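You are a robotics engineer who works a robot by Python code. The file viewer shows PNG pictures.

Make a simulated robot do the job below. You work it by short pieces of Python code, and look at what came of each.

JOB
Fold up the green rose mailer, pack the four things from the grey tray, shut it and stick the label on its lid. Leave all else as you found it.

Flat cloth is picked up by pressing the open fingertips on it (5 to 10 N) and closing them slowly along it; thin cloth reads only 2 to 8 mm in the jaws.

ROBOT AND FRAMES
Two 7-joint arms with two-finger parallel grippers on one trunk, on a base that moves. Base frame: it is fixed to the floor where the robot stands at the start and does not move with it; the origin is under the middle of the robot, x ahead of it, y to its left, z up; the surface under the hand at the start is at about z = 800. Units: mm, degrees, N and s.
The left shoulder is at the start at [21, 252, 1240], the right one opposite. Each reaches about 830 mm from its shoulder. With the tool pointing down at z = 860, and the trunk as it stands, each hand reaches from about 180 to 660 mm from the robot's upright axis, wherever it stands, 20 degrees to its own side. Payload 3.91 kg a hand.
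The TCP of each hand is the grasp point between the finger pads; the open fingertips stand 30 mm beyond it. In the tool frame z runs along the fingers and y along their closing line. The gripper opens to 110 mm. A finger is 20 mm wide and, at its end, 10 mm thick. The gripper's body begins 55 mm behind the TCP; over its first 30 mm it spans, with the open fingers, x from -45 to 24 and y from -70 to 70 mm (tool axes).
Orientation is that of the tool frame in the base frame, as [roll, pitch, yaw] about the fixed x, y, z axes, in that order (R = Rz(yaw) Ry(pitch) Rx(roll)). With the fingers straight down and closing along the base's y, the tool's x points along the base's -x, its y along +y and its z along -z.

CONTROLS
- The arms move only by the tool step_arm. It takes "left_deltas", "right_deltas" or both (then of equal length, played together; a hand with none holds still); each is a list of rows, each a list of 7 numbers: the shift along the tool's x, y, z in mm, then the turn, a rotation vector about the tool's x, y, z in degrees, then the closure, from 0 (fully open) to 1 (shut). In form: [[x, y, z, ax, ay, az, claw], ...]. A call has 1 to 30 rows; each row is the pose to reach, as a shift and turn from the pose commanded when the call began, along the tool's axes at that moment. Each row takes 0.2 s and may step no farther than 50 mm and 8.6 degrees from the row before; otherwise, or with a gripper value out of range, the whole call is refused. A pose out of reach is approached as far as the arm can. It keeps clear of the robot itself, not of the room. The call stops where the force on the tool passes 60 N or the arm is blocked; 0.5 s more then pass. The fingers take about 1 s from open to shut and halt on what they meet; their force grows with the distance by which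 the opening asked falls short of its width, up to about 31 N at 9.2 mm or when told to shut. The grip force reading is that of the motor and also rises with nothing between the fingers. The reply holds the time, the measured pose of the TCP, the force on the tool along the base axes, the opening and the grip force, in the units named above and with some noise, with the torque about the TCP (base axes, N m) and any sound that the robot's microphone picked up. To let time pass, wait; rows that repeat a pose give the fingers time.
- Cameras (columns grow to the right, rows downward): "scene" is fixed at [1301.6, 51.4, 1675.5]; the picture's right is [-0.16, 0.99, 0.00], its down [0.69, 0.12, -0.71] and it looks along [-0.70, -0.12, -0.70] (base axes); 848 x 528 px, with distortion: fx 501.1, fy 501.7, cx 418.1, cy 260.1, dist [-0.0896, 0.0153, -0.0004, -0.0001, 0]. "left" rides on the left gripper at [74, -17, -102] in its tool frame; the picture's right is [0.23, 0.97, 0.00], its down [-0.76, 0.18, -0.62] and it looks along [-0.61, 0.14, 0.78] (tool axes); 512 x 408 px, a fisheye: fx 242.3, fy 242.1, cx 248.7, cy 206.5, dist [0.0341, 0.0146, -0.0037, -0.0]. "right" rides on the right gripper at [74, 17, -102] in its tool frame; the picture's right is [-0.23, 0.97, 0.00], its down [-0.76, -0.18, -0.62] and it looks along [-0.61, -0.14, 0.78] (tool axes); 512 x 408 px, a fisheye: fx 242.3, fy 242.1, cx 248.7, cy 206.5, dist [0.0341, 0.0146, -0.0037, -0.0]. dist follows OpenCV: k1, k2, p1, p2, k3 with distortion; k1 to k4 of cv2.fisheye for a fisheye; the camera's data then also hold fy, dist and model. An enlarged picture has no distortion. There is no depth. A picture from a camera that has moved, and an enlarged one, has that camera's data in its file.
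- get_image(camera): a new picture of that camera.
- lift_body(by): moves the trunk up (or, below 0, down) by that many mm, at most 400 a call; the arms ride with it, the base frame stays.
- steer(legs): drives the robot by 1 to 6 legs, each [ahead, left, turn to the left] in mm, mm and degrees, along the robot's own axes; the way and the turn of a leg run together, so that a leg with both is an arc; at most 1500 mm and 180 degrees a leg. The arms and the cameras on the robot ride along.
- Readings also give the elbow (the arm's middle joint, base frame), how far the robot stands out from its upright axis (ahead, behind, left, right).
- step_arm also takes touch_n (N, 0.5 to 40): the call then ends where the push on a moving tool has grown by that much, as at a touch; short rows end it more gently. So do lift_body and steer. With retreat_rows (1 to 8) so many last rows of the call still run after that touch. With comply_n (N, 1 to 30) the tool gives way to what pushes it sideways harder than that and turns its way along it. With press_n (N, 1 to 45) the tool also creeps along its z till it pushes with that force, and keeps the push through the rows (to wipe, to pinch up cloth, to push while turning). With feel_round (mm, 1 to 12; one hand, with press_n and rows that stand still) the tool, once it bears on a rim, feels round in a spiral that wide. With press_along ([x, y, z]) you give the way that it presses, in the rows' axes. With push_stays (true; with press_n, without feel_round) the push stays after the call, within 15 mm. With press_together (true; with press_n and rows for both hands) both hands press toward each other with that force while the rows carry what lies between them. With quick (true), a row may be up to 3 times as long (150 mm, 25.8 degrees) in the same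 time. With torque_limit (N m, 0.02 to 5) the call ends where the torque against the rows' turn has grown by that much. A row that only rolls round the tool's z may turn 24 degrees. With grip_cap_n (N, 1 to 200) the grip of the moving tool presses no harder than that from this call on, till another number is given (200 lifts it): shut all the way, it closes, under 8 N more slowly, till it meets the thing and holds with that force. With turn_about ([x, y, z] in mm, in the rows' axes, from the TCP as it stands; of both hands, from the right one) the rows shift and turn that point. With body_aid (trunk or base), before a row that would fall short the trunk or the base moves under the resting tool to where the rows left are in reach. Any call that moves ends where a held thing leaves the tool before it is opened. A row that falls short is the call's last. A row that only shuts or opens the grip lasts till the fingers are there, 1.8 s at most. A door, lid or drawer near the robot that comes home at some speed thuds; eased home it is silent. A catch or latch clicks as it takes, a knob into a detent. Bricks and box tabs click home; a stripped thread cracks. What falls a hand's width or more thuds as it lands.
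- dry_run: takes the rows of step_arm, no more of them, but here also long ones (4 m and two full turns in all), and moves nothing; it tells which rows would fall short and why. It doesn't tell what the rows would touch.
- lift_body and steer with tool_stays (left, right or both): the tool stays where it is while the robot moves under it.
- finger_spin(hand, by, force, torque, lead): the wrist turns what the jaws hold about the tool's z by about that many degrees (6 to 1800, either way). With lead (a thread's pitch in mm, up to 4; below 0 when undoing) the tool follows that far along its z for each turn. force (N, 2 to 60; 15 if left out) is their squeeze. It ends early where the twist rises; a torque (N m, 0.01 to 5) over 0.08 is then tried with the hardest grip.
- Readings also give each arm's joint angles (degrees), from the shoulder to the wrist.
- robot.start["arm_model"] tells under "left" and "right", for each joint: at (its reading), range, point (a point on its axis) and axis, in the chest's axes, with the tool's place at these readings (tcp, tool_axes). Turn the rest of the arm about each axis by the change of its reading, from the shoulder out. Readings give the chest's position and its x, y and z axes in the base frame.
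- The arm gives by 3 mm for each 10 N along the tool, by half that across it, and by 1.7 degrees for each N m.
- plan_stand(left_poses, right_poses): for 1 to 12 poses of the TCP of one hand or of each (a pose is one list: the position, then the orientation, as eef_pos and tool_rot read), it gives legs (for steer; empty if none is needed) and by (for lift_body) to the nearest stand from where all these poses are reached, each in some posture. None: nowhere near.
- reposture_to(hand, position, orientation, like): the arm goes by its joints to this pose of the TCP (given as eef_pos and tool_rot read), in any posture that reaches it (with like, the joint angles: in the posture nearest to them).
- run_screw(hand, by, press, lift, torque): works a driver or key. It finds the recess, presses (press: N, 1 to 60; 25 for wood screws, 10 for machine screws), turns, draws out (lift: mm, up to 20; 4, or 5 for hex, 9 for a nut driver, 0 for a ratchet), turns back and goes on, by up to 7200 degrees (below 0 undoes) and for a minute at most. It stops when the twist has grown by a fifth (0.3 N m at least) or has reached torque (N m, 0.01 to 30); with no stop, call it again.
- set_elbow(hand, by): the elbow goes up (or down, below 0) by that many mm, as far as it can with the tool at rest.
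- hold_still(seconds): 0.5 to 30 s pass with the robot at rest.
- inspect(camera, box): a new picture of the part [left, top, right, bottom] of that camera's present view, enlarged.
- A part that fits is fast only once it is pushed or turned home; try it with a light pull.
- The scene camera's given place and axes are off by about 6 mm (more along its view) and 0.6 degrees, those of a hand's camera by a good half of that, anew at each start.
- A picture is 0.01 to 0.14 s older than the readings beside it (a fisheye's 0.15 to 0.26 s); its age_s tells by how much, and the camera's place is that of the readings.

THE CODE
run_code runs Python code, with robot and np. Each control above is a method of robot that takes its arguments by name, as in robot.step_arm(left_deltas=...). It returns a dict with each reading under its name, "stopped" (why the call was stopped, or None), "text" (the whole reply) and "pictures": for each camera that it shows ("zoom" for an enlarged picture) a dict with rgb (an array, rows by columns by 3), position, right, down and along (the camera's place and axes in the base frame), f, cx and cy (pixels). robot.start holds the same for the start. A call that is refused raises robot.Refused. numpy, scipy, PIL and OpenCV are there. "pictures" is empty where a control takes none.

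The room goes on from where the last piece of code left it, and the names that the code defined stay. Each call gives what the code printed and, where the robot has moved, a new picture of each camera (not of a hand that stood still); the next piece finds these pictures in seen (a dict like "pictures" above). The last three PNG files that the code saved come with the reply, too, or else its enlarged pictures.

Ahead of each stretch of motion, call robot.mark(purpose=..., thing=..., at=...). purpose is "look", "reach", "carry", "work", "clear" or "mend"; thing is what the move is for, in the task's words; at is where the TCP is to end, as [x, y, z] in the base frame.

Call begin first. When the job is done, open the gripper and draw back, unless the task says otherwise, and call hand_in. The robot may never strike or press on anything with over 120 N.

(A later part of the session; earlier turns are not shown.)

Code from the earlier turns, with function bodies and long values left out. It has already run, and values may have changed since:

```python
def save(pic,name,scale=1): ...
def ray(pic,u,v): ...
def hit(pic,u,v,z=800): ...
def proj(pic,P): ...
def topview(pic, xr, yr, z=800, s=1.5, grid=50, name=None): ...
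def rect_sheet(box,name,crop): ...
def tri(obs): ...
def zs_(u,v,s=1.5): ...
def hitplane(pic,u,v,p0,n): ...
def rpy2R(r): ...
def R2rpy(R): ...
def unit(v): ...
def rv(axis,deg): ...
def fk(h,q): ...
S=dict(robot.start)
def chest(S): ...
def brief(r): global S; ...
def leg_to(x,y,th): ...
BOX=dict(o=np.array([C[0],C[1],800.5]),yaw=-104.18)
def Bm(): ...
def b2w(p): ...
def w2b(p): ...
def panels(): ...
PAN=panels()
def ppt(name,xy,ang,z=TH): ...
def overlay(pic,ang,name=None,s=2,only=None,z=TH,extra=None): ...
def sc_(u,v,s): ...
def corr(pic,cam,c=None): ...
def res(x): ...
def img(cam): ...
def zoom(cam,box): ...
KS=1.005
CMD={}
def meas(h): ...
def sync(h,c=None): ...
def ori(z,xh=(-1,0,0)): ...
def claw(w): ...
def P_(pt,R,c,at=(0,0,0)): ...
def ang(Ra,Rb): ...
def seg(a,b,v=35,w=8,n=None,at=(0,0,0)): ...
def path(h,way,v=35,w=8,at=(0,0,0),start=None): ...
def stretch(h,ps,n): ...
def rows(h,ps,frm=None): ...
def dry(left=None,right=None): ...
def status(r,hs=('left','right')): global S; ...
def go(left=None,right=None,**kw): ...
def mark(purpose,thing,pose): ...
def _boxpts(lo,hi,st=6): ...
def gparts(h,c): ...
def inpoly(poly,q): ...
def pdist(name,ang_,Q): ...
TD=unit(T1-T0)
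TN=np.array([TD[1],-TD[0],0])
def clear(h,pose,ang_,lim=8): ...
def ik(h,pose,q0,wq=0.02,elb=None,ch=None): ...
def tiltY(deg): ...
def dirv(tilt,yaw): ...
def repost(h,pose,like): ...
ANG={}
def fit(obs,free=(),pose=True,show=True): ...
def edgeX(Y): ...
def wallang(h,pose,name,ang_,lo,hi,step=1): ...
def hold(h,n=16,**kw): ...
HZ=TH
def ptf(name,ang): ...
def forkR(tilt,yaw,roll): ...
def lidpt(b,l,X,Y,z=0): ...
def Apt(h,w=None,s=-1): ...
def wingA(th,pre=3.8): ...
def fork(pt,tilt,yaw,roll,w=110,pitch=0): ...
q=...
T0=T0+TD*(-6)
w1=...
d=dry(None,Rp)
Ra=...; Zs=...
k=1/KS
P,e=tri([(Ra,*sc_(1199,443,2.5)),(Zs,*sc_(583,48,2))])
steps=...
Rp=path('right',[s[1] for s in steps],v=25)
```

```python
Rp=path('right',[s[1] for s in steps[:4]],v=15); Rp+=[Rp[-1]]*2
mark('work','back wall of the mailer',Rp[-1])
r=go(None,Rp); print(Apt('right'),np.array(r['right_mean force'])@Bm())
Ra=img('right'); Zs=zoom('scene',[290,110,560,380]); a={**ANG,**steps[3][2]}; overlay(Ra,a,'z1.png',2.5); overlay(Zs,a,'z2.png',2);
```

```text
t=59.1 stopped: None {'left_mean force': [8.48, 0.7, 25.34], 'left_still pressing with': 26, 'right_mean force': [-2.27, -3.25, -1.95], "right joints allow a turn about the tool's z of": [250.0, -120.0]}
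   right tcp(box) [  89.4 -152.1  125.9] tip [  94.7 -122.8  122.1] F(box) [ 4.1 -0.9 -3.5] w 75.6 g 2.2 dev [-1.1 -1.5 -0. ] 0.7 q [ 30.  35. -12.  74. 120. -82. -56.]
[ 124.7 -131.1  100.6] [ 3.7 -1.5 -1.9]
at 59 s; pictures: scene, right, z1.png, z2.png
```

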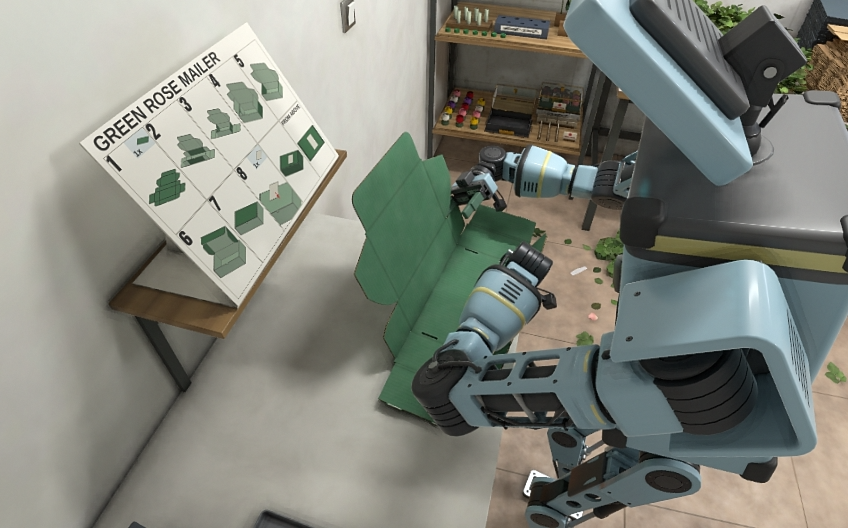

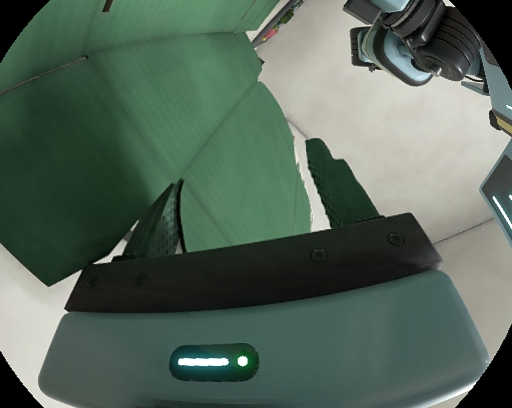

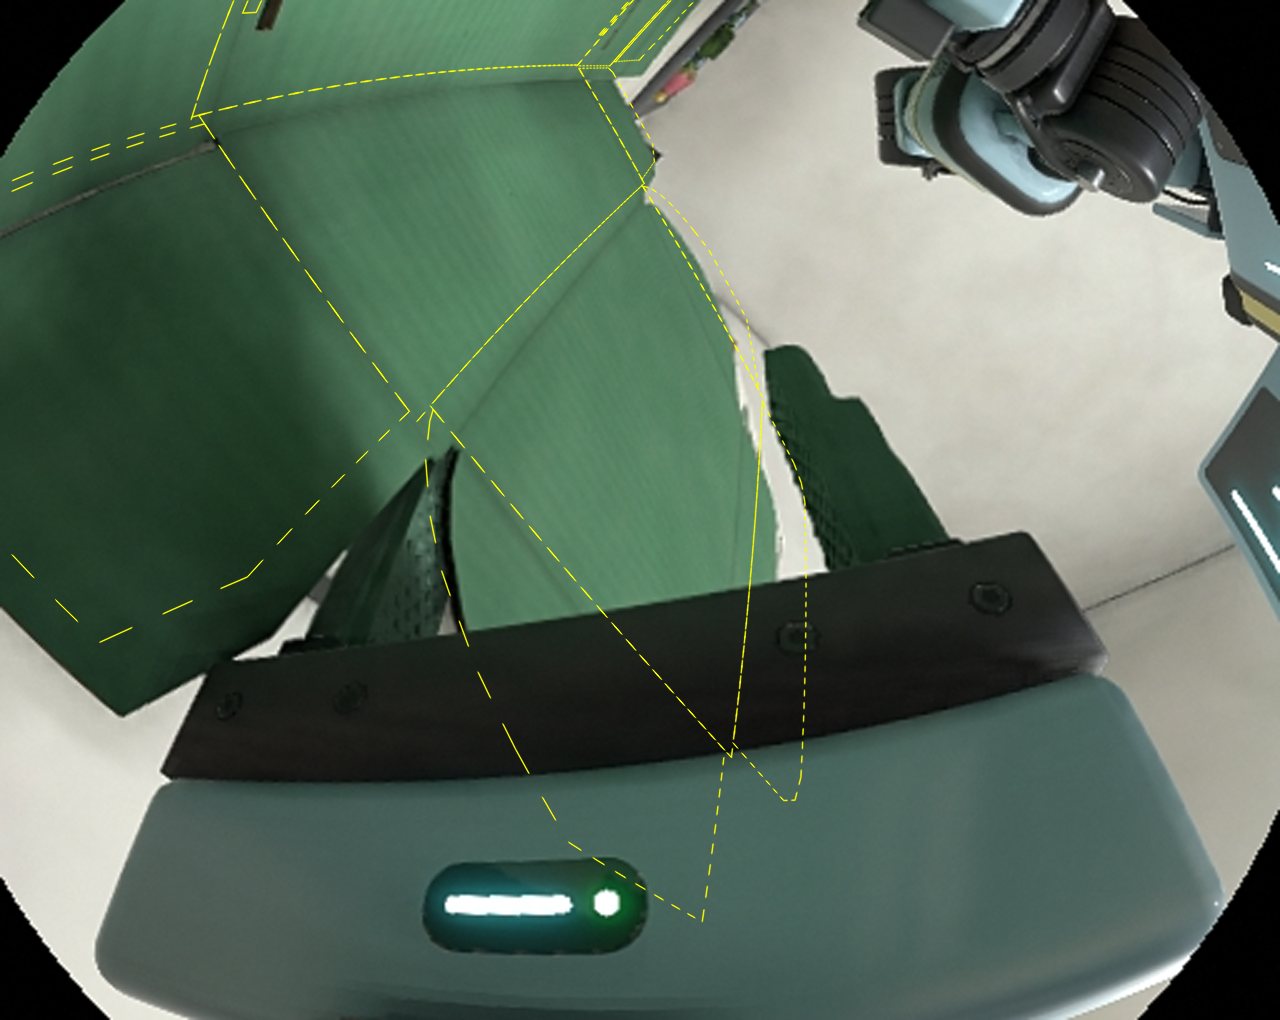

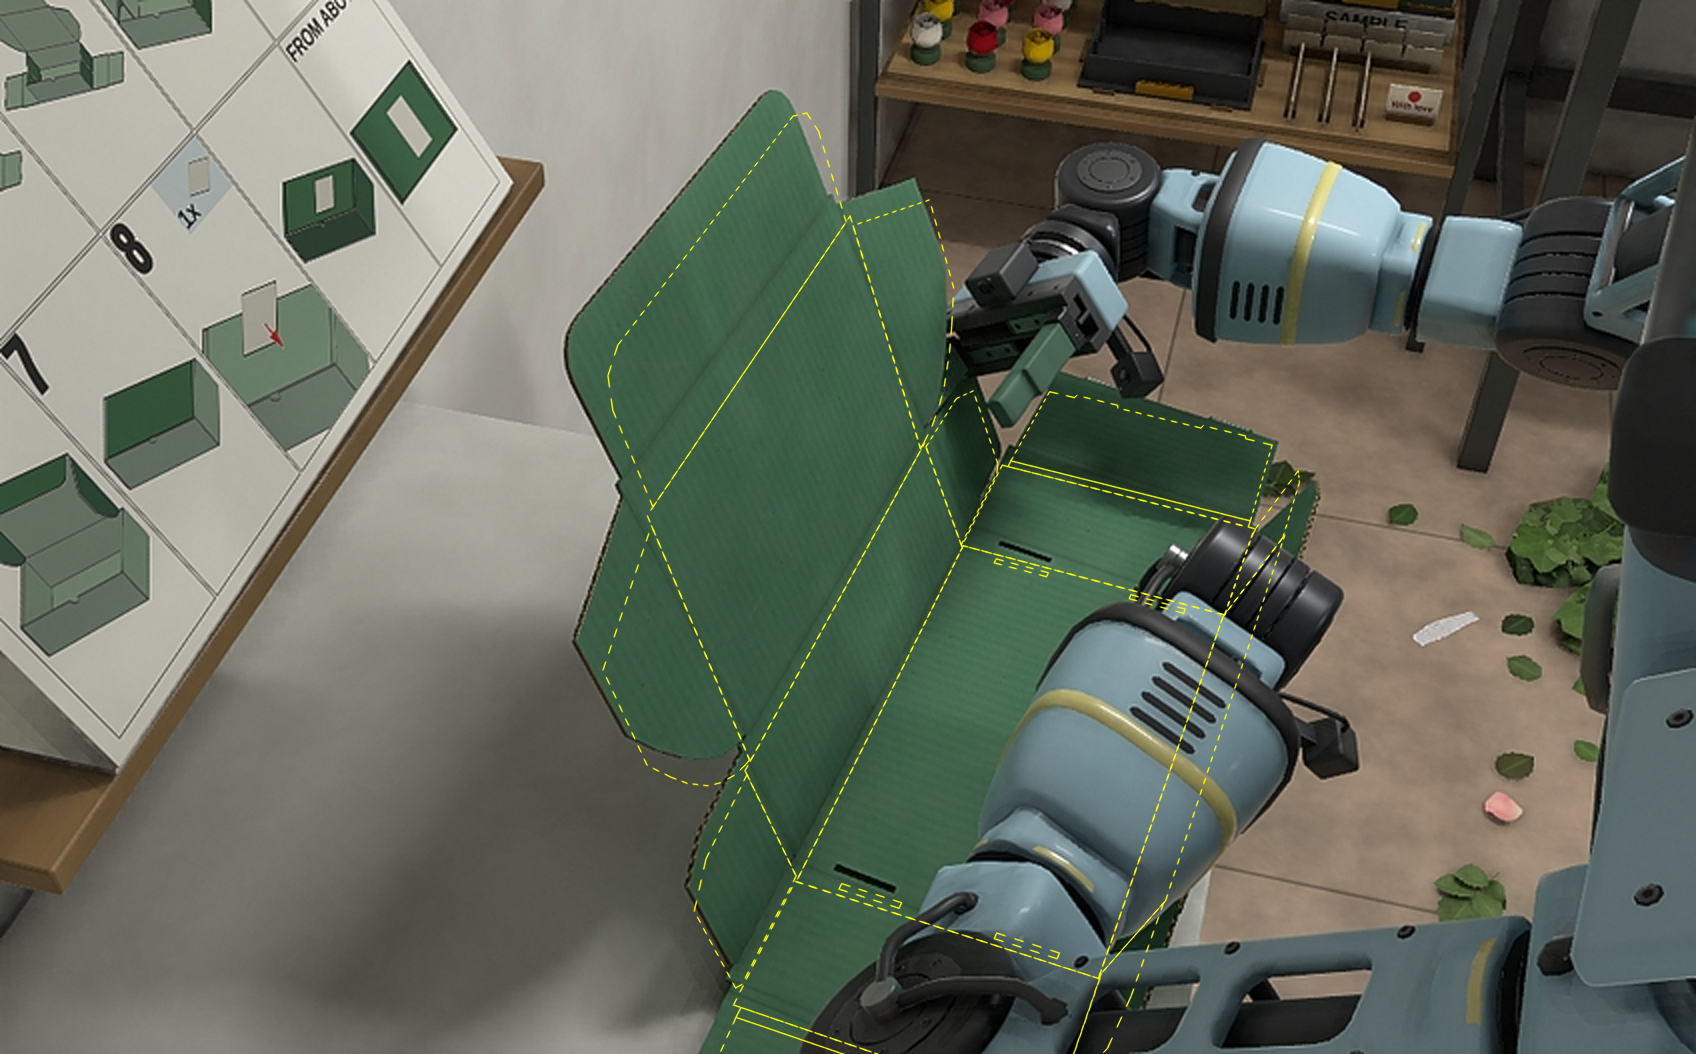

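```python
steps=[('85',fork(lidpt(85,2,188,-131),79,0,63,70,2),{'wR':11,'back':85,'lid':2}),
('100',fork(lidpt(100,2,187,-132),80,0,72,65,5),{'wR':10,'back':100,'lid':2}),
('118',fork(lidpt(118,0,187,-134),82,0,78,65,10),{'wR':8,'back':118,'lid':0})]
for n,pose,a in steps: print(n,w2b(pose[0]),clear('right',pose,{**ANG,**a},8))
Rp=path('right',[s[1] for s in steps],v=15); Rp+=[Rp[-1]]*2; dry(None,Rp)
r=go(None,Rp); print(Apt('right'),np.array(r['right_mean force'])@Bm())
Ra=img('right'); Zs=zoom('scene',[340,110,610,400]); a={**ANG,**steps[-1][2]}; overlay(Ra,a,'z1.png',2.5); overlay(Zs,a,'z2.png',2);
```

```text
85 [  63.  -153.1  122. ] ['f--back 3', 'f--lid 0', 'f--beR 6', 'f--wR 0', 'body-beR 6']
100 [  37.2 -154.8  115.1] ['f--back 2', 'f--lid 0', 'f--beR 5', 'f--wR 0', 'body-wR 5', 'side-wR 6']
118 [   7.8 -157.5  104.1] ['f--back 1', 'f--lid 0', 'f--beR 5', 'f--wR 0', 'body-wR 0', 'side-wR 1']
DRY: every row is in reach
t=61.0 stopped: None {'left_mean force': [3.46, 4.76, 24.65], 'left_still pressing with': 26, 'right_mean force': [-3.98, -4.89, -2.97], "right joints allow a turn about the tool's z of": [280.0, -90.0]}
   right tcp(box) [   9.6 -160.   104.9] tip [  13.8 -130.8   99.1] F(box) [ 6.  -3.1 -3.1] w 66.8 g 4.5 dev [ 1.8 -2.5  0.8] 0.4 q [ 15.  39.  -5.  88. 118. -82. -81.]
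[  46.1 -136.7   93.2] [ 5.6 -2.8 -3. ]
at 61 s; pictures: scene, right, z1.png, z2.png
```

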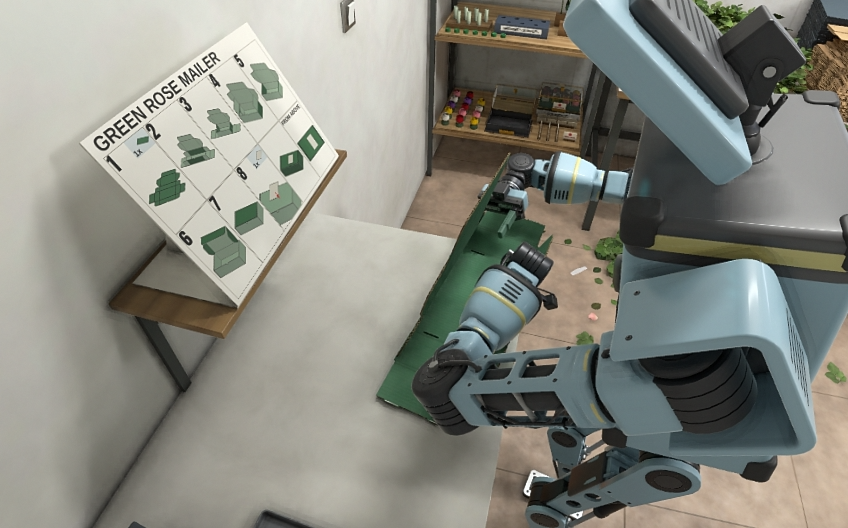

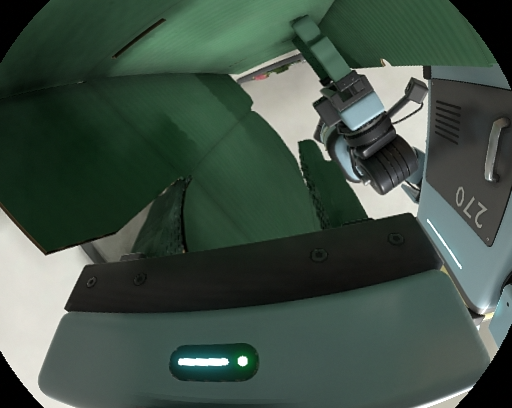

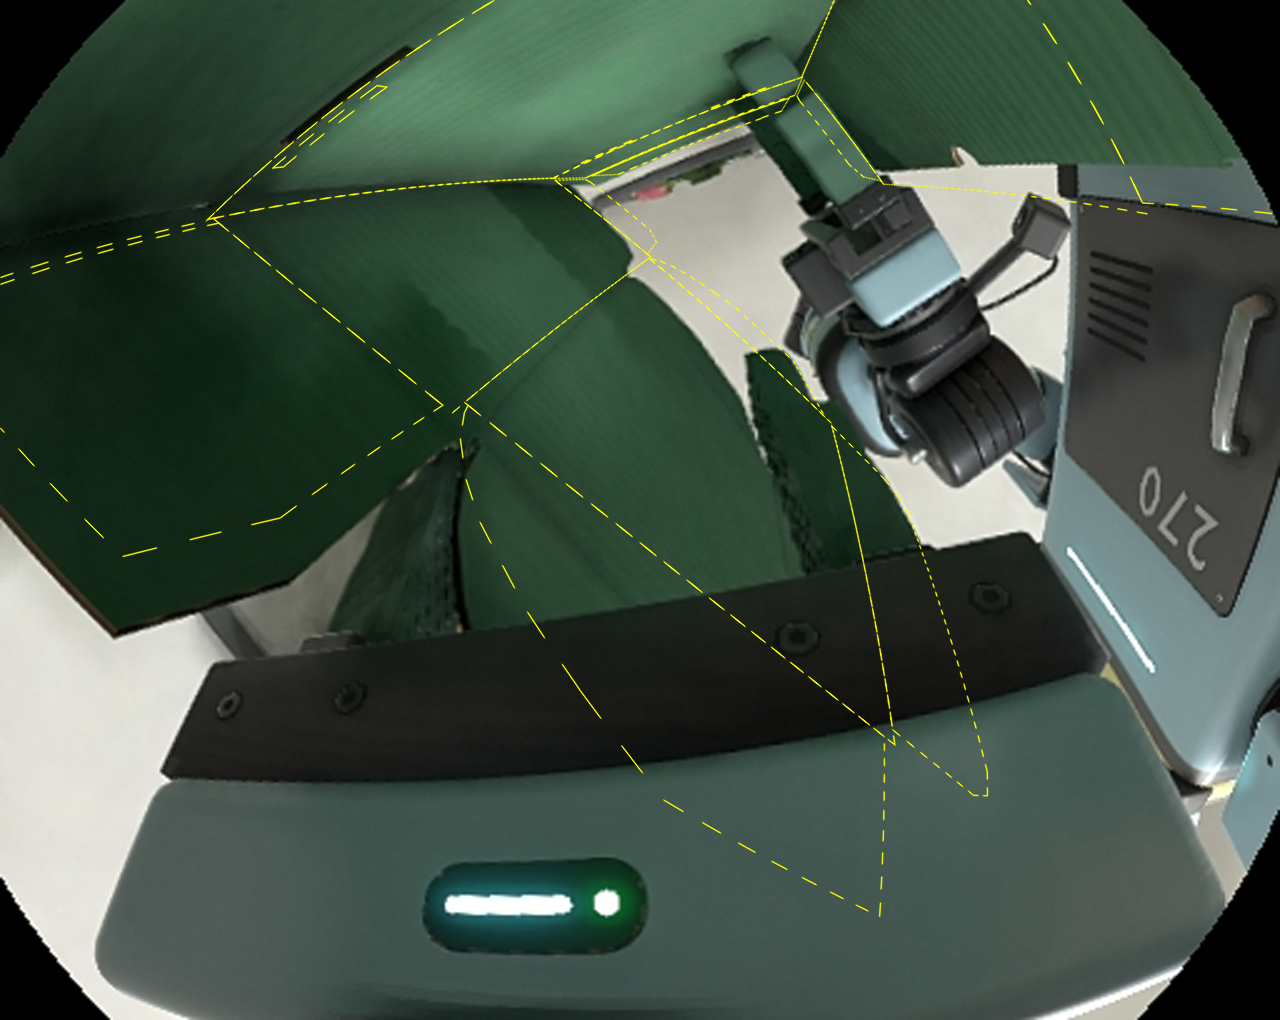

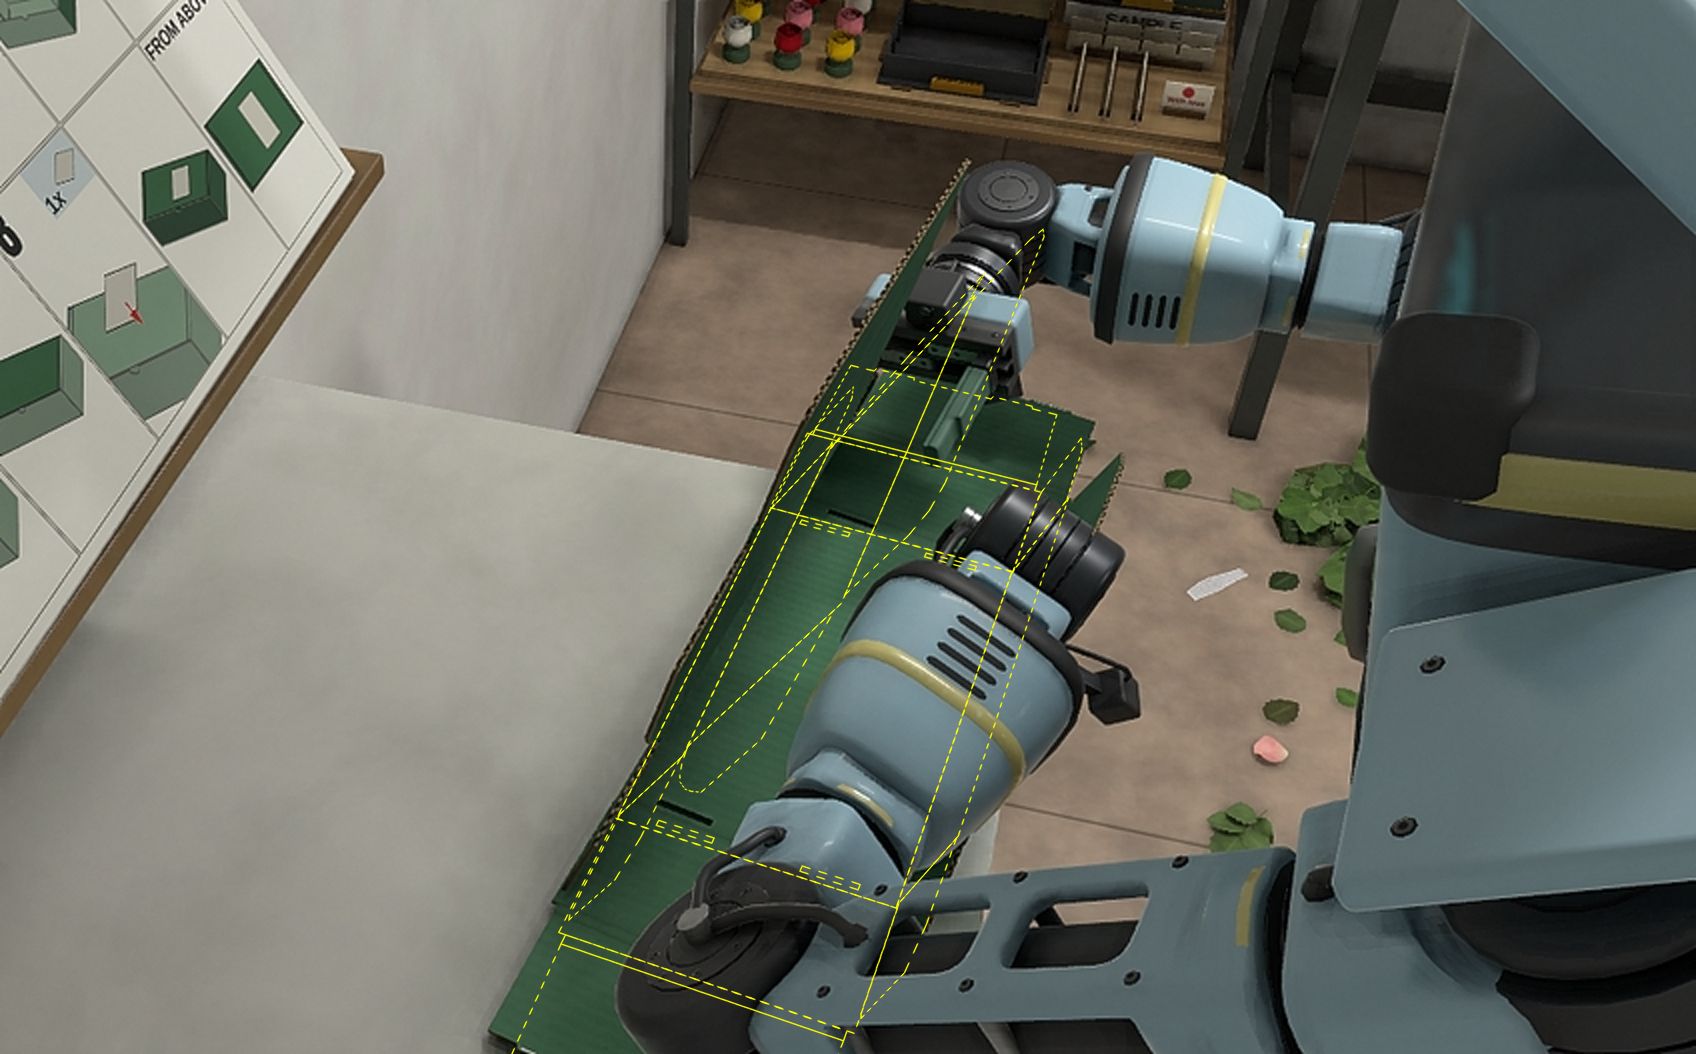

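```python
def ptf(name,ang):
    par,hp,ax,_=PAN[name]
    if par is None:
        Ri=rv([0,-1,0],ang.get('pitch',0)); p=np.array([-87.4,0,0]); return Ri,p-Ri@p
    R,t=ptf(par,ang); Ri=rv([ax[0],ax[1],0],ang.get(name,0)); p=np.array([hp[0],hp[1],HZ])
    return R@Ri, R@(p-Ri@p)+t
ANG.update(back=100,lid=0,wR=10,pitch=4)
fit([(Zs,'base',(63,-140.5),sc_(830,511,2)),(Zs,'base',(45.25,140.5),sc_(686,812,2)),(Zs,'iL',(80.5,322),sc_(488,1031,2)),(Zs,'oL',(87.7,233),sc_(553,903,2)),(Zs,'feR',(-153,-226.5),sc_(1122,454,2)),
(Ra,'base',(63,-140.5),sc_(282,141,2.5)),(Ra,'base',(27.5,-140.5),sc_(410,48,2.5)),(Ra,'back',(173,-144.5),sc_(458,438,2.5)),(Ra,'beR',(154.5,-226.5),sc_(114,635,2.5)),(Ra,'beR',(166.4,-201.5),sc_(290,581,2.5)),(Ra,'back',(173,140),sc_(630,274,2.5)),(Zs,'tuck',(415,-124.5),sc_(968,159,2),1.5)],free=['pitch','back','lid','front','beR'])
overlay(Ra,ANG,'z1.png',2.5); overlay(Zs,ANG,'z2.png',2);
print(Apt('right'),w2b(T0),[(b2w(c)-T0)@TN for c in [(-87.4,-147,0),(-87.4,147,0)]], w2b(S['left_eef_pos']))
R_,t_=ptf('lid',ANG); print('tip in lid frame',(Apt('right')-t_)@R_)
```

```text
shift [-5.4 -9.7] dyaw -4.05 {'pitch': np.float64(0.6), 'back': np.float64(111.3), 'lid': np.float64(-7.7), 'front': np.float64(64.1), 'beR': np.float64(-1.2)} res mm [2.3 0.7 0.2 0.9 2.1 0.5 0.8 2.3 0.7 0.3 1.  1.9]
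[  60.4 -123.    93.2] [ -77.2 -212.9   -1.3] [np.float64(1.792688248627843), np.float64(54.47210558342821)] [-59.2  69.   35.5]
tip in lid frame [ 180.5 -123.    -4.1]
at 61 s; pictures: z1.png, z2.png
```

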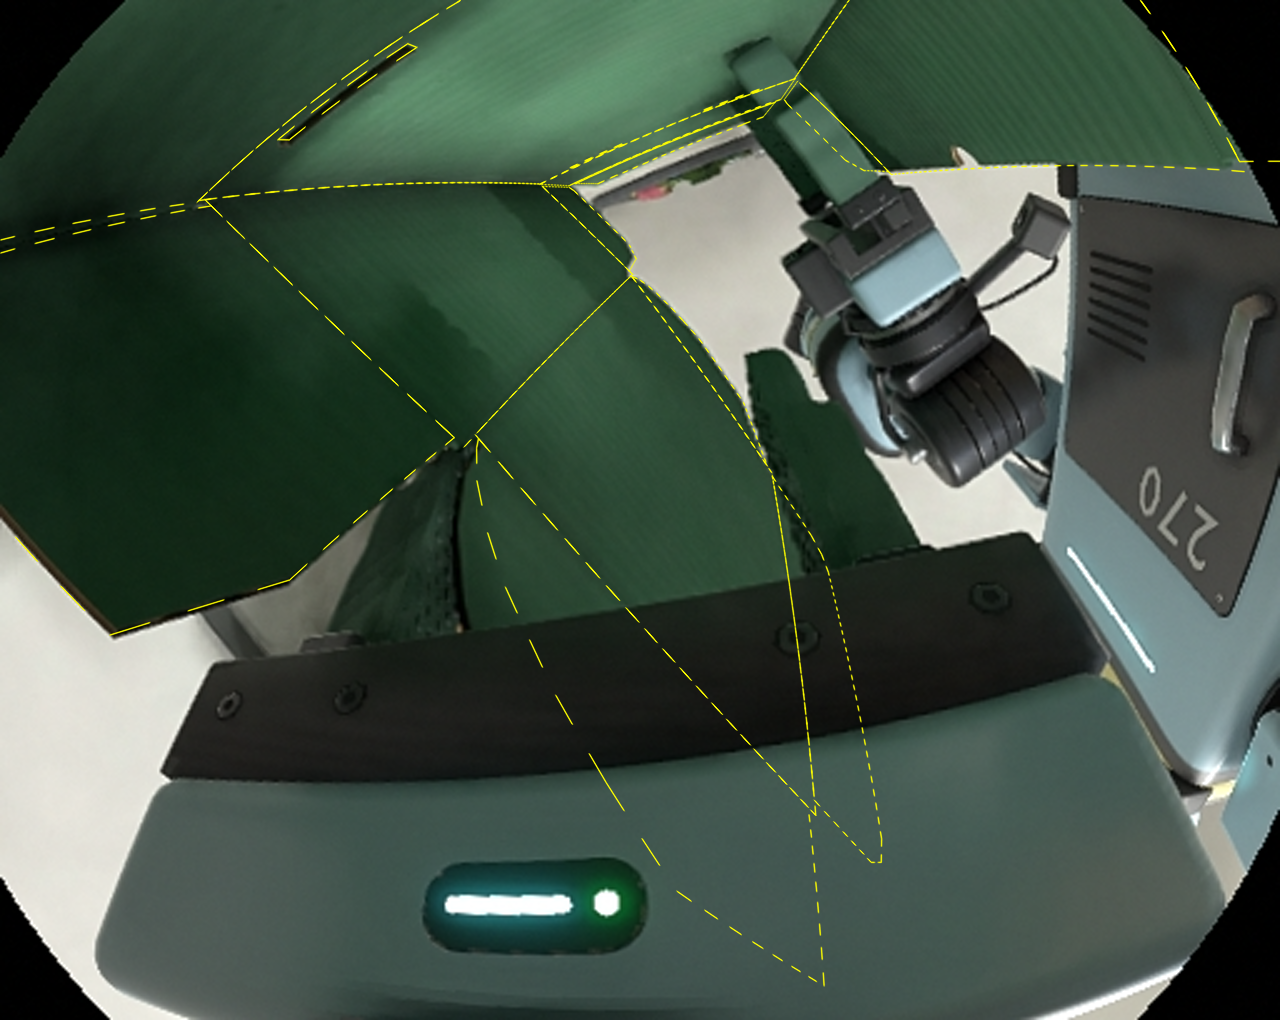

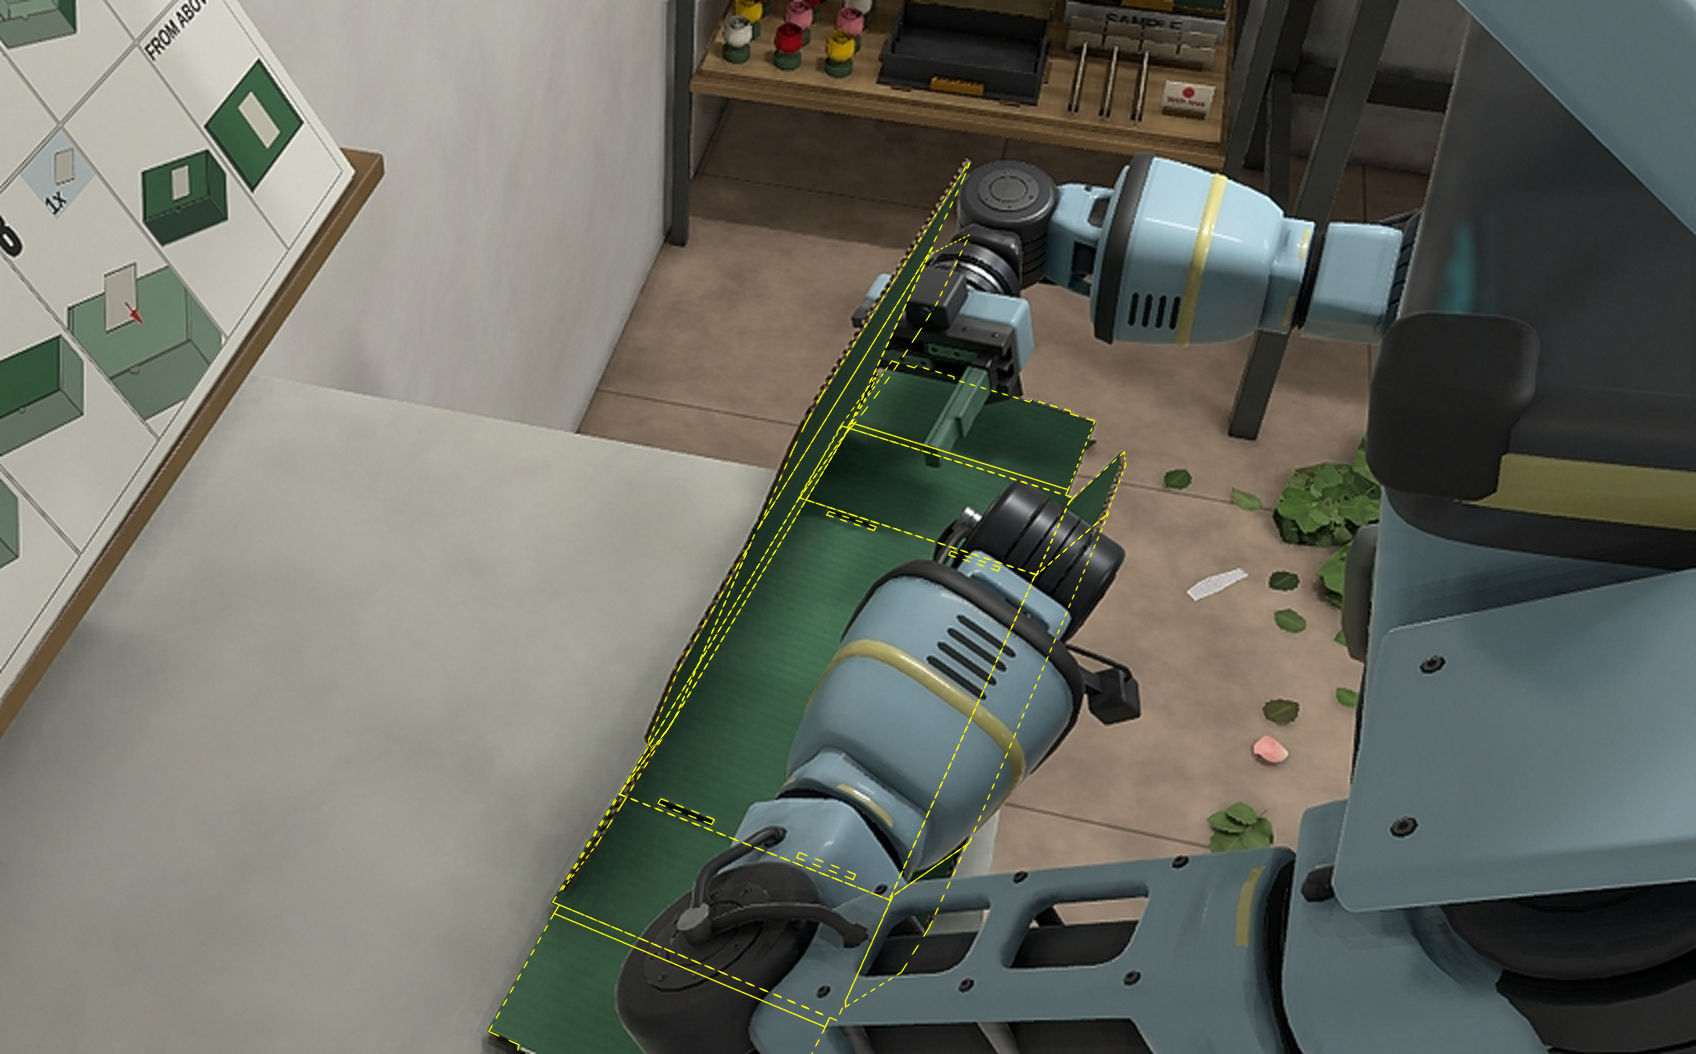

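```python
ANG.update(pitch=0,beR=0)
steps=[('121',fork(lidpt(121,-8,181,-133,-1),82,2,80,65,13),{'wR':8,'back':121,'lid':-8}),
('133',fork(lidpt(133,-16,181,-134,-1),83,2,80,65,19),{'wR':8,'back':133,'lid':-16}),
('144',fork(lidpt(144,-27,181,-134,-1),84,2,80,65,25),{'wR':8,'back':144,'lid':-27})]
print(w2b(CMD['right'][0]))
for n,pose,a in steps: print(n,w2b(pose[0]),clear('right',pose,{**ANG,**a},8),clear('left',CMD['left'],{**ANG,**a},8))
Rp=path('right',[s[1] for s in steps],v=10); Rp+=[Rp[-1]]*3; dry(None,Rp)
```

```text
[  23.6 -146.4  104.1]
121 [   8.2 -155.9   97.9] ['f--back 0', 'f--lid 0', 'f--beR 2', 'f--wR 0', 'body-wR 0', 'side-wR 0'] ['f+-base 0', 'f+-TABLE 2', 'f--base 0', 'f--TABLE 2']
133 [  -6.4 -156.1   89.5] ['f--back 0', 'f--lid 0', 'f--beR 2', 'f--wR 0', 'body-wR 0', 'side-wR 0'] ['f+-base 0', 'f+-TABLE 2', 'f--base 0', 'f--TABLE 2']
144 [ -16.9 -155.    79.5] ['f--back 0', 'f--lid 0', 'f--beR 1', 'f--wR 0', 'body-wR 0', 'side-wR 0'] ['f+-base 0', 'f+-TABLE 2', 'f--base 0', 'f--TABLE 2', 'wrist-lid 4', 'wrist-tuck 0']
DRY: every row is in reach
at 61 s; pictures: scene
```

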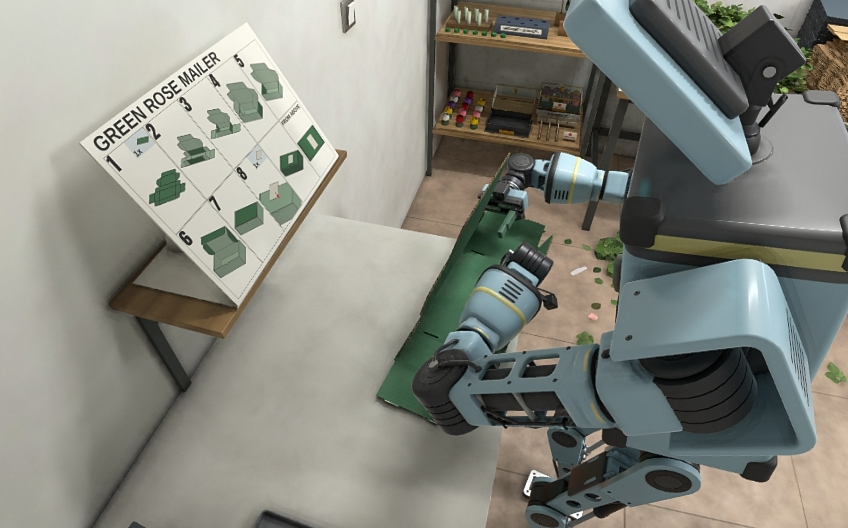

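```python
def mind(h,pose,a,parts,pans):
    G=gparts(h,pose[2]); return min(pdist(pn,a,w2b(pose[0]+G[p]@pose[1].T)) for p in parts for pn in pans)
import itertools
for b,l in ((122,-8),(144,-27)):
    a={**ANG,'wR':8,'back':b,'lid':l}; out=[]
    for tilt,roll,pitch,w in itertools.product((78,86),(55,70,85),(0,6,12),(45,65,85)):
        pose=fork(lidpt(b,l,181,-134,-1),tilt,0,roll,w,pitch)
        out.append((min(mind('right',pose,a,['body','side'],['wR','beR']),mind('right',pose,a,['cam'],['iR','oR','feR'])),tilt,roll,pitch,w))
    print(b,[tuple(np.round(o,0)) for o in sorted(out,reverse=True)[:6]])
```

```text
122 [(np.float64(6.0), np.float64(78.0), np.float64(70.0), np.float64(0.0), np.float64(85.0)), (np.float64(4.0), np.float64(86.0), np.float64(85.0), np.float64(12.0), np.float64(45.0)), (np.float64(4.0), np.float64(86.0), np.float64(85.0), np.float64(12.0), np.float64(85.0)), (np.float64(3.0), np.float64(86.0), np.float64(85.0), np.float64(12.0), np.float64(65.0)), (np.float64(2.0), np.float64(86.0), np.float64(70.0), np.float64(6.0), np.float64(85.0)), (np.float64(1.0), np.float64(86.0), np.float64(70.0), np.float64(6.0), np.float64(65.0))]
144 [(np.float64(2.0), np.float64(86.0), np.float64(55.0), np.float64(0.0), np.float64(85.0)), (np.float64(0.0), np.float64(86.0), np.float64(85.0), np.float64(12.0), np.float64(85.0)), (np.float64(0.0), np.float64(86.0), np.float64(85.0), np.float64(12.0), np.float64(65.0)), (np.float64(0.0), np.float64(86.0), np.float64(85.0), np.float64(12.0), np.float64(45.0)), (np.float64(0.0), np.float64(86.0), np.float64(85.0), np.float64(6.0), np.float64(85.0)), (np.float64(0.0), np.float64(86.0), np.float64(85.0), np.float64(6.0), np.float64(65.0))]
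at 61 s; pictures: none, as the robot has not moved
```

```python
steps=[('121',fork(lidpt(121,-8,182,-137,-1),84,0,76,75,6),{'wR':8,'back':121,'lid':-8}),
('133',fork(lidpt(133,-16,182,-140,-1),86,0,74,82,7),{'wR':8,'back':133,'lid':-16}),
('144',fork(lidpt(144,-27,182,-140,-1),86,0,72,85,9),{'wR':8,'back':144,'lid':-27})]
for n,pose,a in steps: print(n,w2b(pose[0]),clear('right',pose,{**ANG,**a},8))
Rp=path('right',[s[1] for s in steps],v=8); Rp+=[Rp[-1]]*3; d=dry(None,Rp)
if 'every row' in d['text']:
    r=go(None,Rp); print(Apt('right'),np.array(r['right_mean force'])@Bm(),np.array(r['left_mean force'])@Bm())
    Ra=img('right'); Zs=zoom('scene',[340,110,610,400]); a={**ANG,**steps[-1][2]}; overlay(Ra,a,'z1.png',2.5); overlay(Zs,a,'z2.png',2);
```

```text
121 [   4.2 -161.8   98.6] ['f--back 0', 'f--lid 0', 'f--beR 0', 'f--wR 0', 'body-beR 5', 'cam-iR 7']
133 [ -13.  -165.4   90.3] ['f--back 0', 'f--lid 2', 'f--beR 0', 'f--wR 0', 'body-beR 5', 'body-wR 6', 'cam-iR 1']
144 [ -24.9 -164.5   80.7] ['f--back 0', 'f--lid 2', 'f--beR 0', 'f--wR 0', 'body-wR 3', 'cam-iR 0']
DRY: every row is in reach
t=63.5 stopped: None {'left_mean force': [0.23, 4.82, 25.85], 'left_still pressing with': 26, 'right_mean force': [1.07, -6.05, 8.68], "right joints allow a turn about the tool's z of": [280.0, -100.0]}
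   right tcp(box) [ -22.6 -164.5   86.8] tip [ -20.6 -134.9   82. ] F(box) [6.  2.5 8.9] w 85.7 g 1.4 dev [2.3 0.  6.1] 1.6 q [  5.  40.  -1.  90. 122. -83. -81.]
[  20.3 -139.7   70.3] [5.5 2.8 8.7] [-4.7 -1.2 25.9]
at 64 s; pictures: scene, right, z1.png, z2.png
```

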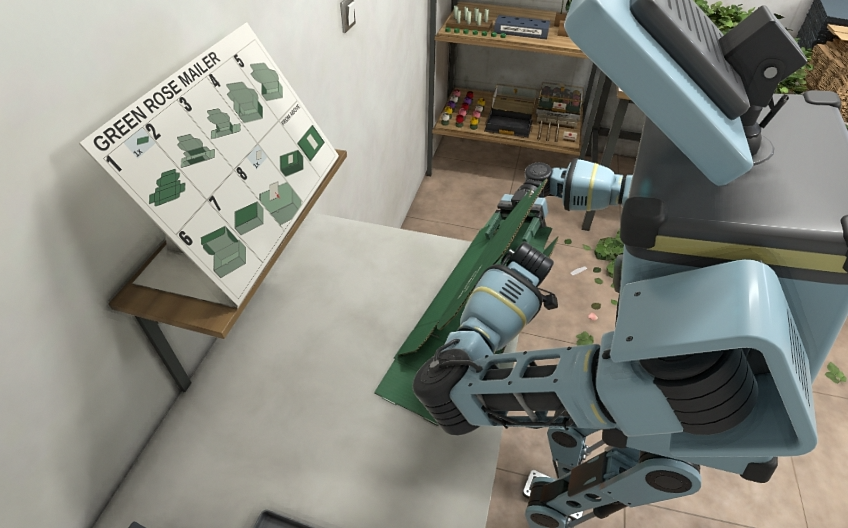

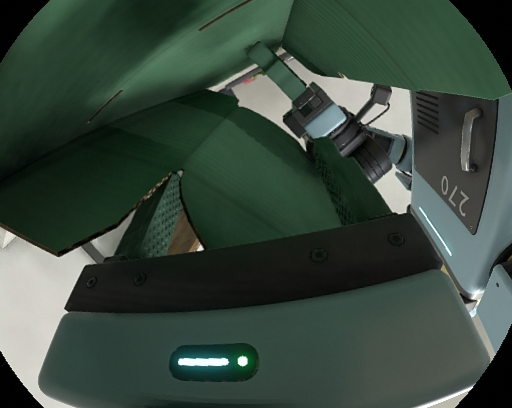

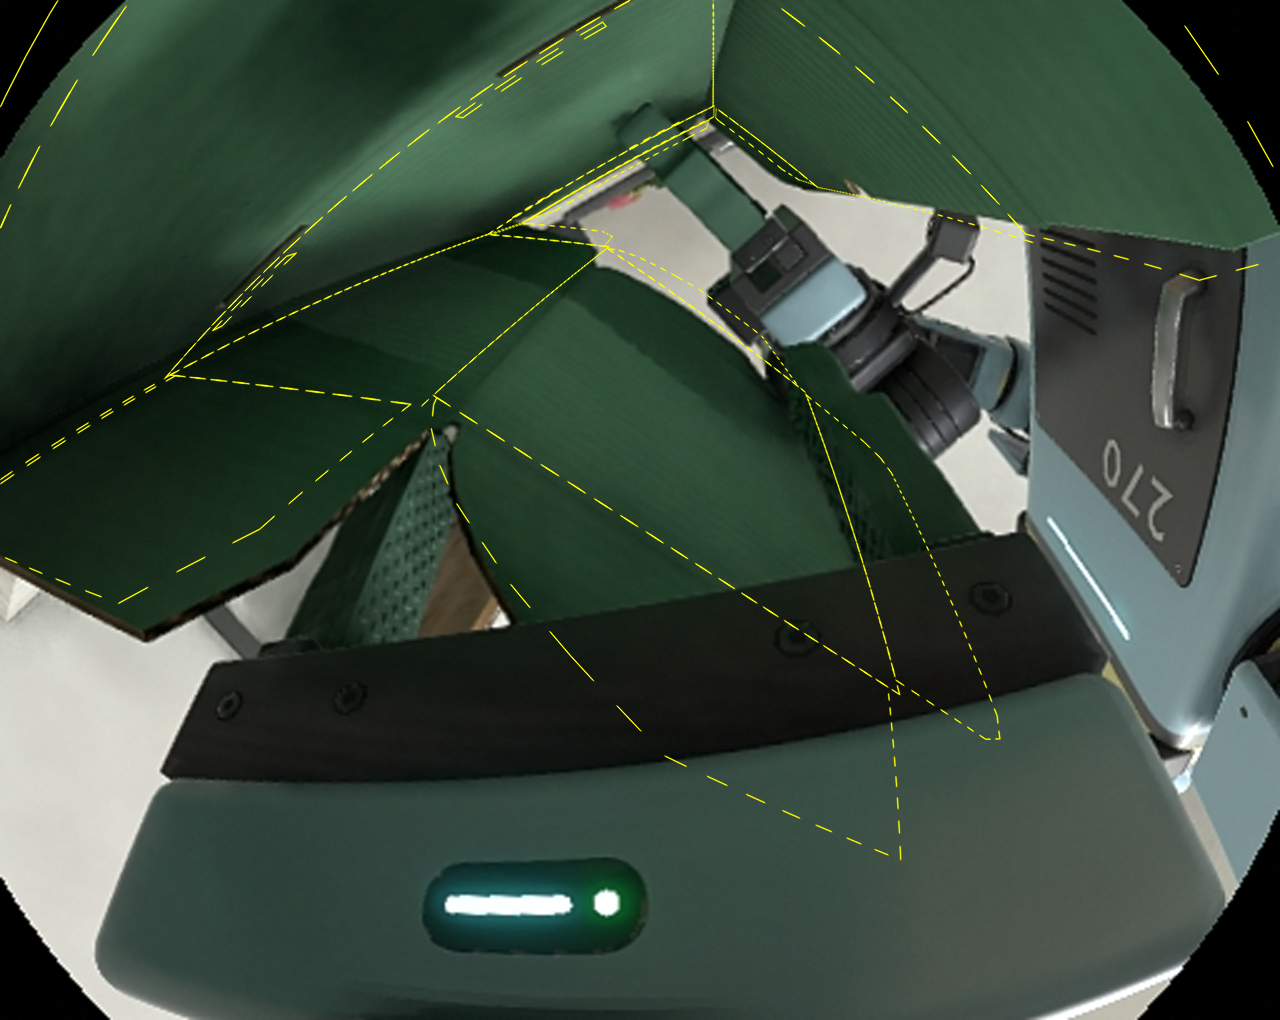

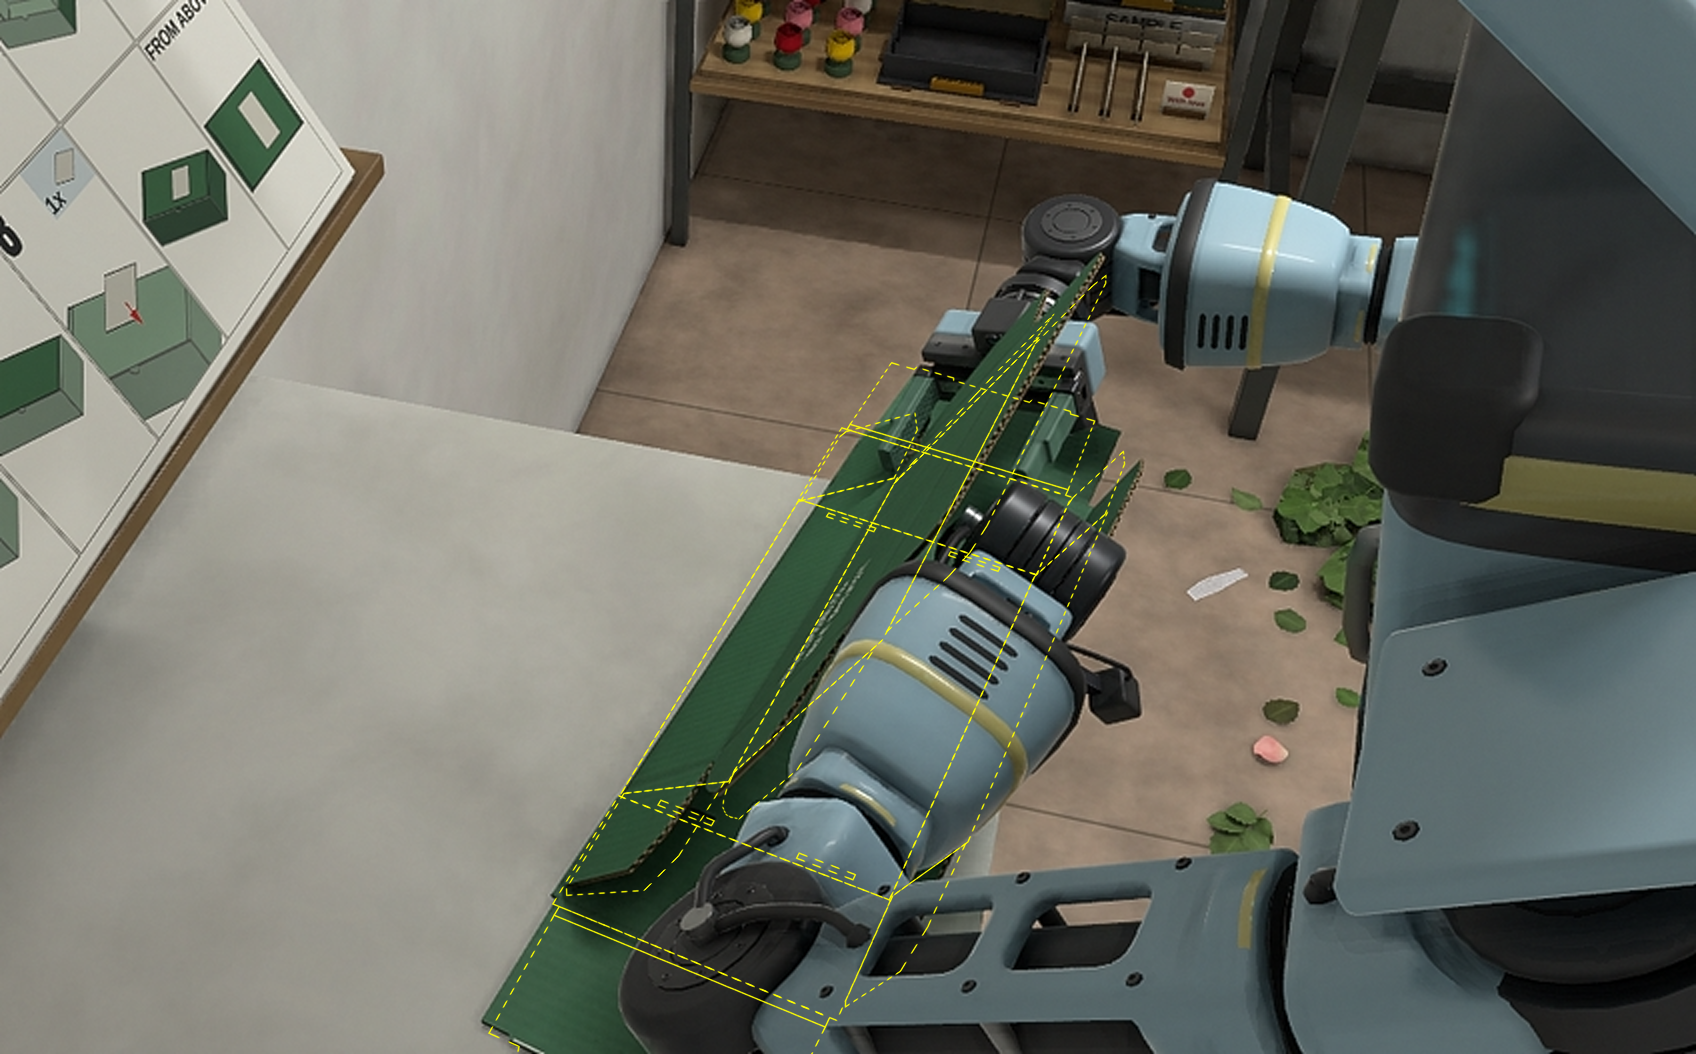

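```python
ANG.update(back=135,lid=-20,wR=5)
fit([(Zs,'iL',(80.5,322),sc_(482,1020,2)),(Zs,'oL',(87.7,233),sc_(551,895,2)),(Zs,'feR',(-153,-226.5),sc_(1141,460,2)),(Zs,'beL',(154.5,226.5),sc_(630,871,2),0),
(Ra,'base',(63,-140.5),sc_(218,307,2.5)),(Ra,'base',(27.5,-140.5),sc_(305,228,2.5)),(Ra,'base',(-27.5,-140.5),sc_(499,75,2.5)),(Ra,'back',(173,-144.5),sc_(440,424,2.5)),(Ra,'beR',(154.5,-226.5),sc_(146,636,2.5)),(Ra,'beR',(166.4,-201.5),sc_(295,556,2.5)),(Ra,'back',(173,140),sc_(597,264,2.5)),(Zs,'tuck',(415,-124.5),sc_(1102,256,2),1.5),(Ra,'front',(-171,-144.5),sc_(1243,249,2.5))],free=['back','lid','front','beR'])
R_,t_=ptf('lid',ANG); print('tip in lid frame',(Apt('right')-t_)@R_, [(b2w(c)-T0)@TN for c in [(-87.4,-147,0),(-87.4,147,0)]],[(b2w(c)-T0)@TD for c in [(-87.4,-147,0),(87.4,-147,0)]], w2b(S['left_eef_pos']))
print(S['right_ft_torque'])
```

```text
shift [-7.7 -8.4] dyaw -2.16 {'back': np.float64(137.6), 'lid': np.float64(-22.8), 'front': np.float64(58.7), 'beR': np.float64(2.3)} res mm [ 7.1  7.1  9.7  6.8  2.   1.   0.8  2.5  4.   2.3  6.2  3.7 34.5]
tip in lid frame [ 178.1 -130.1   -9.3] [np.float64(-12.051337936969027), np.float64(51.46972319409013)] [np.float64(64.09005485899827), np.float64(26.32311103005563)] [-55.1  74.2  34.9]
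[-0.59, -0.24, 0.02]
at 64 s; pictures: none, as the robot has not moved
```

```python
fit([(Zs,'iL',(80.5,322),sc_(482,1020,2)),(Zs,'oL',(87.7,233),sc_(551,895,2)),(Zs,'feR',(-153,-226.5),sc_(1141,460,2)),(Zs,'beL',(154.5,226.5),sc_(630,871,2),0),
(Ra,'base',(63,-140.5),sc_(218,307,2.5)),(Ra,'base',(27.5,-140.5),sc_(305,228,2.5)),(Ra,'base',(-27.5,-140.5),sc_(499,75,2.5)),(Ra,'back',(173,-144.5),sc_(440,424,2.5)),(Ra,'beR',(154.5,-226.5),sc_(146,636,2.5)),(Ra,'beR',(166.4,-201.5),sc_(295,556,2.5)),(Ra,'back',(173,140),sc_(597,264,2.5)),(Zs,'tuck',(415,-124.5),sc_(1102,256,2),1.5),(Ra,'feR',(-165,-201.5),sc_(1243,249,2.5))],free=['back','lid','front','beR'])
R_,t_=ptf('lid',ANG); print('tip in lid frame',(Apt('right')-t_)@R_, [(b2w(c)-T0)@TN for c in [(-87.4,-147,0),(-87.4,147,0)]],[(b2w(c)-T0)@TD for c in [(-87.4,-147,0),(87.4,-147,0)]], w2b(S['left_eef_pos']),BOX)
```

```text
shift [2.7 6.2] dyaw -0.13 {'back': np.float64(137.4), 'lid': np.float64(-22.1), 'front': np.float64(64.5), 'beR': np.float64(0.0)} res mm [1.1 1.4 1.1 1.6 2.6 1.6 3.2 1.9 0.5 0.4 4.2 1.  1.3]
tip in lid frame [ 178.9 -136.2   -6.8] [np.float64(-8.351682794176098), np.float64(55.81279379900687)] [np.float64(69.80622402787112), np.float64(31.65673250240046)] [-58.   67.9  34.9] {'o': array([518.9,  76.4, 800.3]), 'yaw': np.float64(-109.08262910884395)}
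at 64 s; pictures: none, as the robot has not moved
```

```python
for i in range(2):
    r=robot.hold_still(seconds=1.5); print(r['clock'],np.array(r['right_mean force'])@Bm(),np.array(r['left_mean force'])@Bm(),r['right_eef_pos'])
status(r)
```

```text
65.0 [5.3 2.5 8.1] [-4.4 -1.3 25.8] [368.9, 140.5, 887.1]
66.5 [4.9 2.6 7.8] [-4.4 -0.9 25.3] [369.0, 140.5, 887.0]
t=66.5 stopped: None {'left_mean force': [0.64, 4.46, 25.26], 'left_still pressing with': 26, 'right_mean force': [0.8, -5.51, 7.75]}
   left tcp(box) [-58.   67.8  34.9] tip [-49.4  68.5   6.2] F(box) [-4.8 -1.4 24.7] w 109.7 g 0.0 dev [-3.3 -4.8  1.2] 1.5 q [ 63.   4. -95. 103.  34. -95. 100.]
   right tcp(box) [ -11.5 -162.7   86.7] tip [ -10.7 -133.1   81.9] F(box) [4.9 2.3 8.1] w 85.7 g 1.3 dev [2.2 0.2 6. ] 1.6 q [  5.  40.  -1.  90. 122. -83. -81.]
at 67 s; pictures: scene
```

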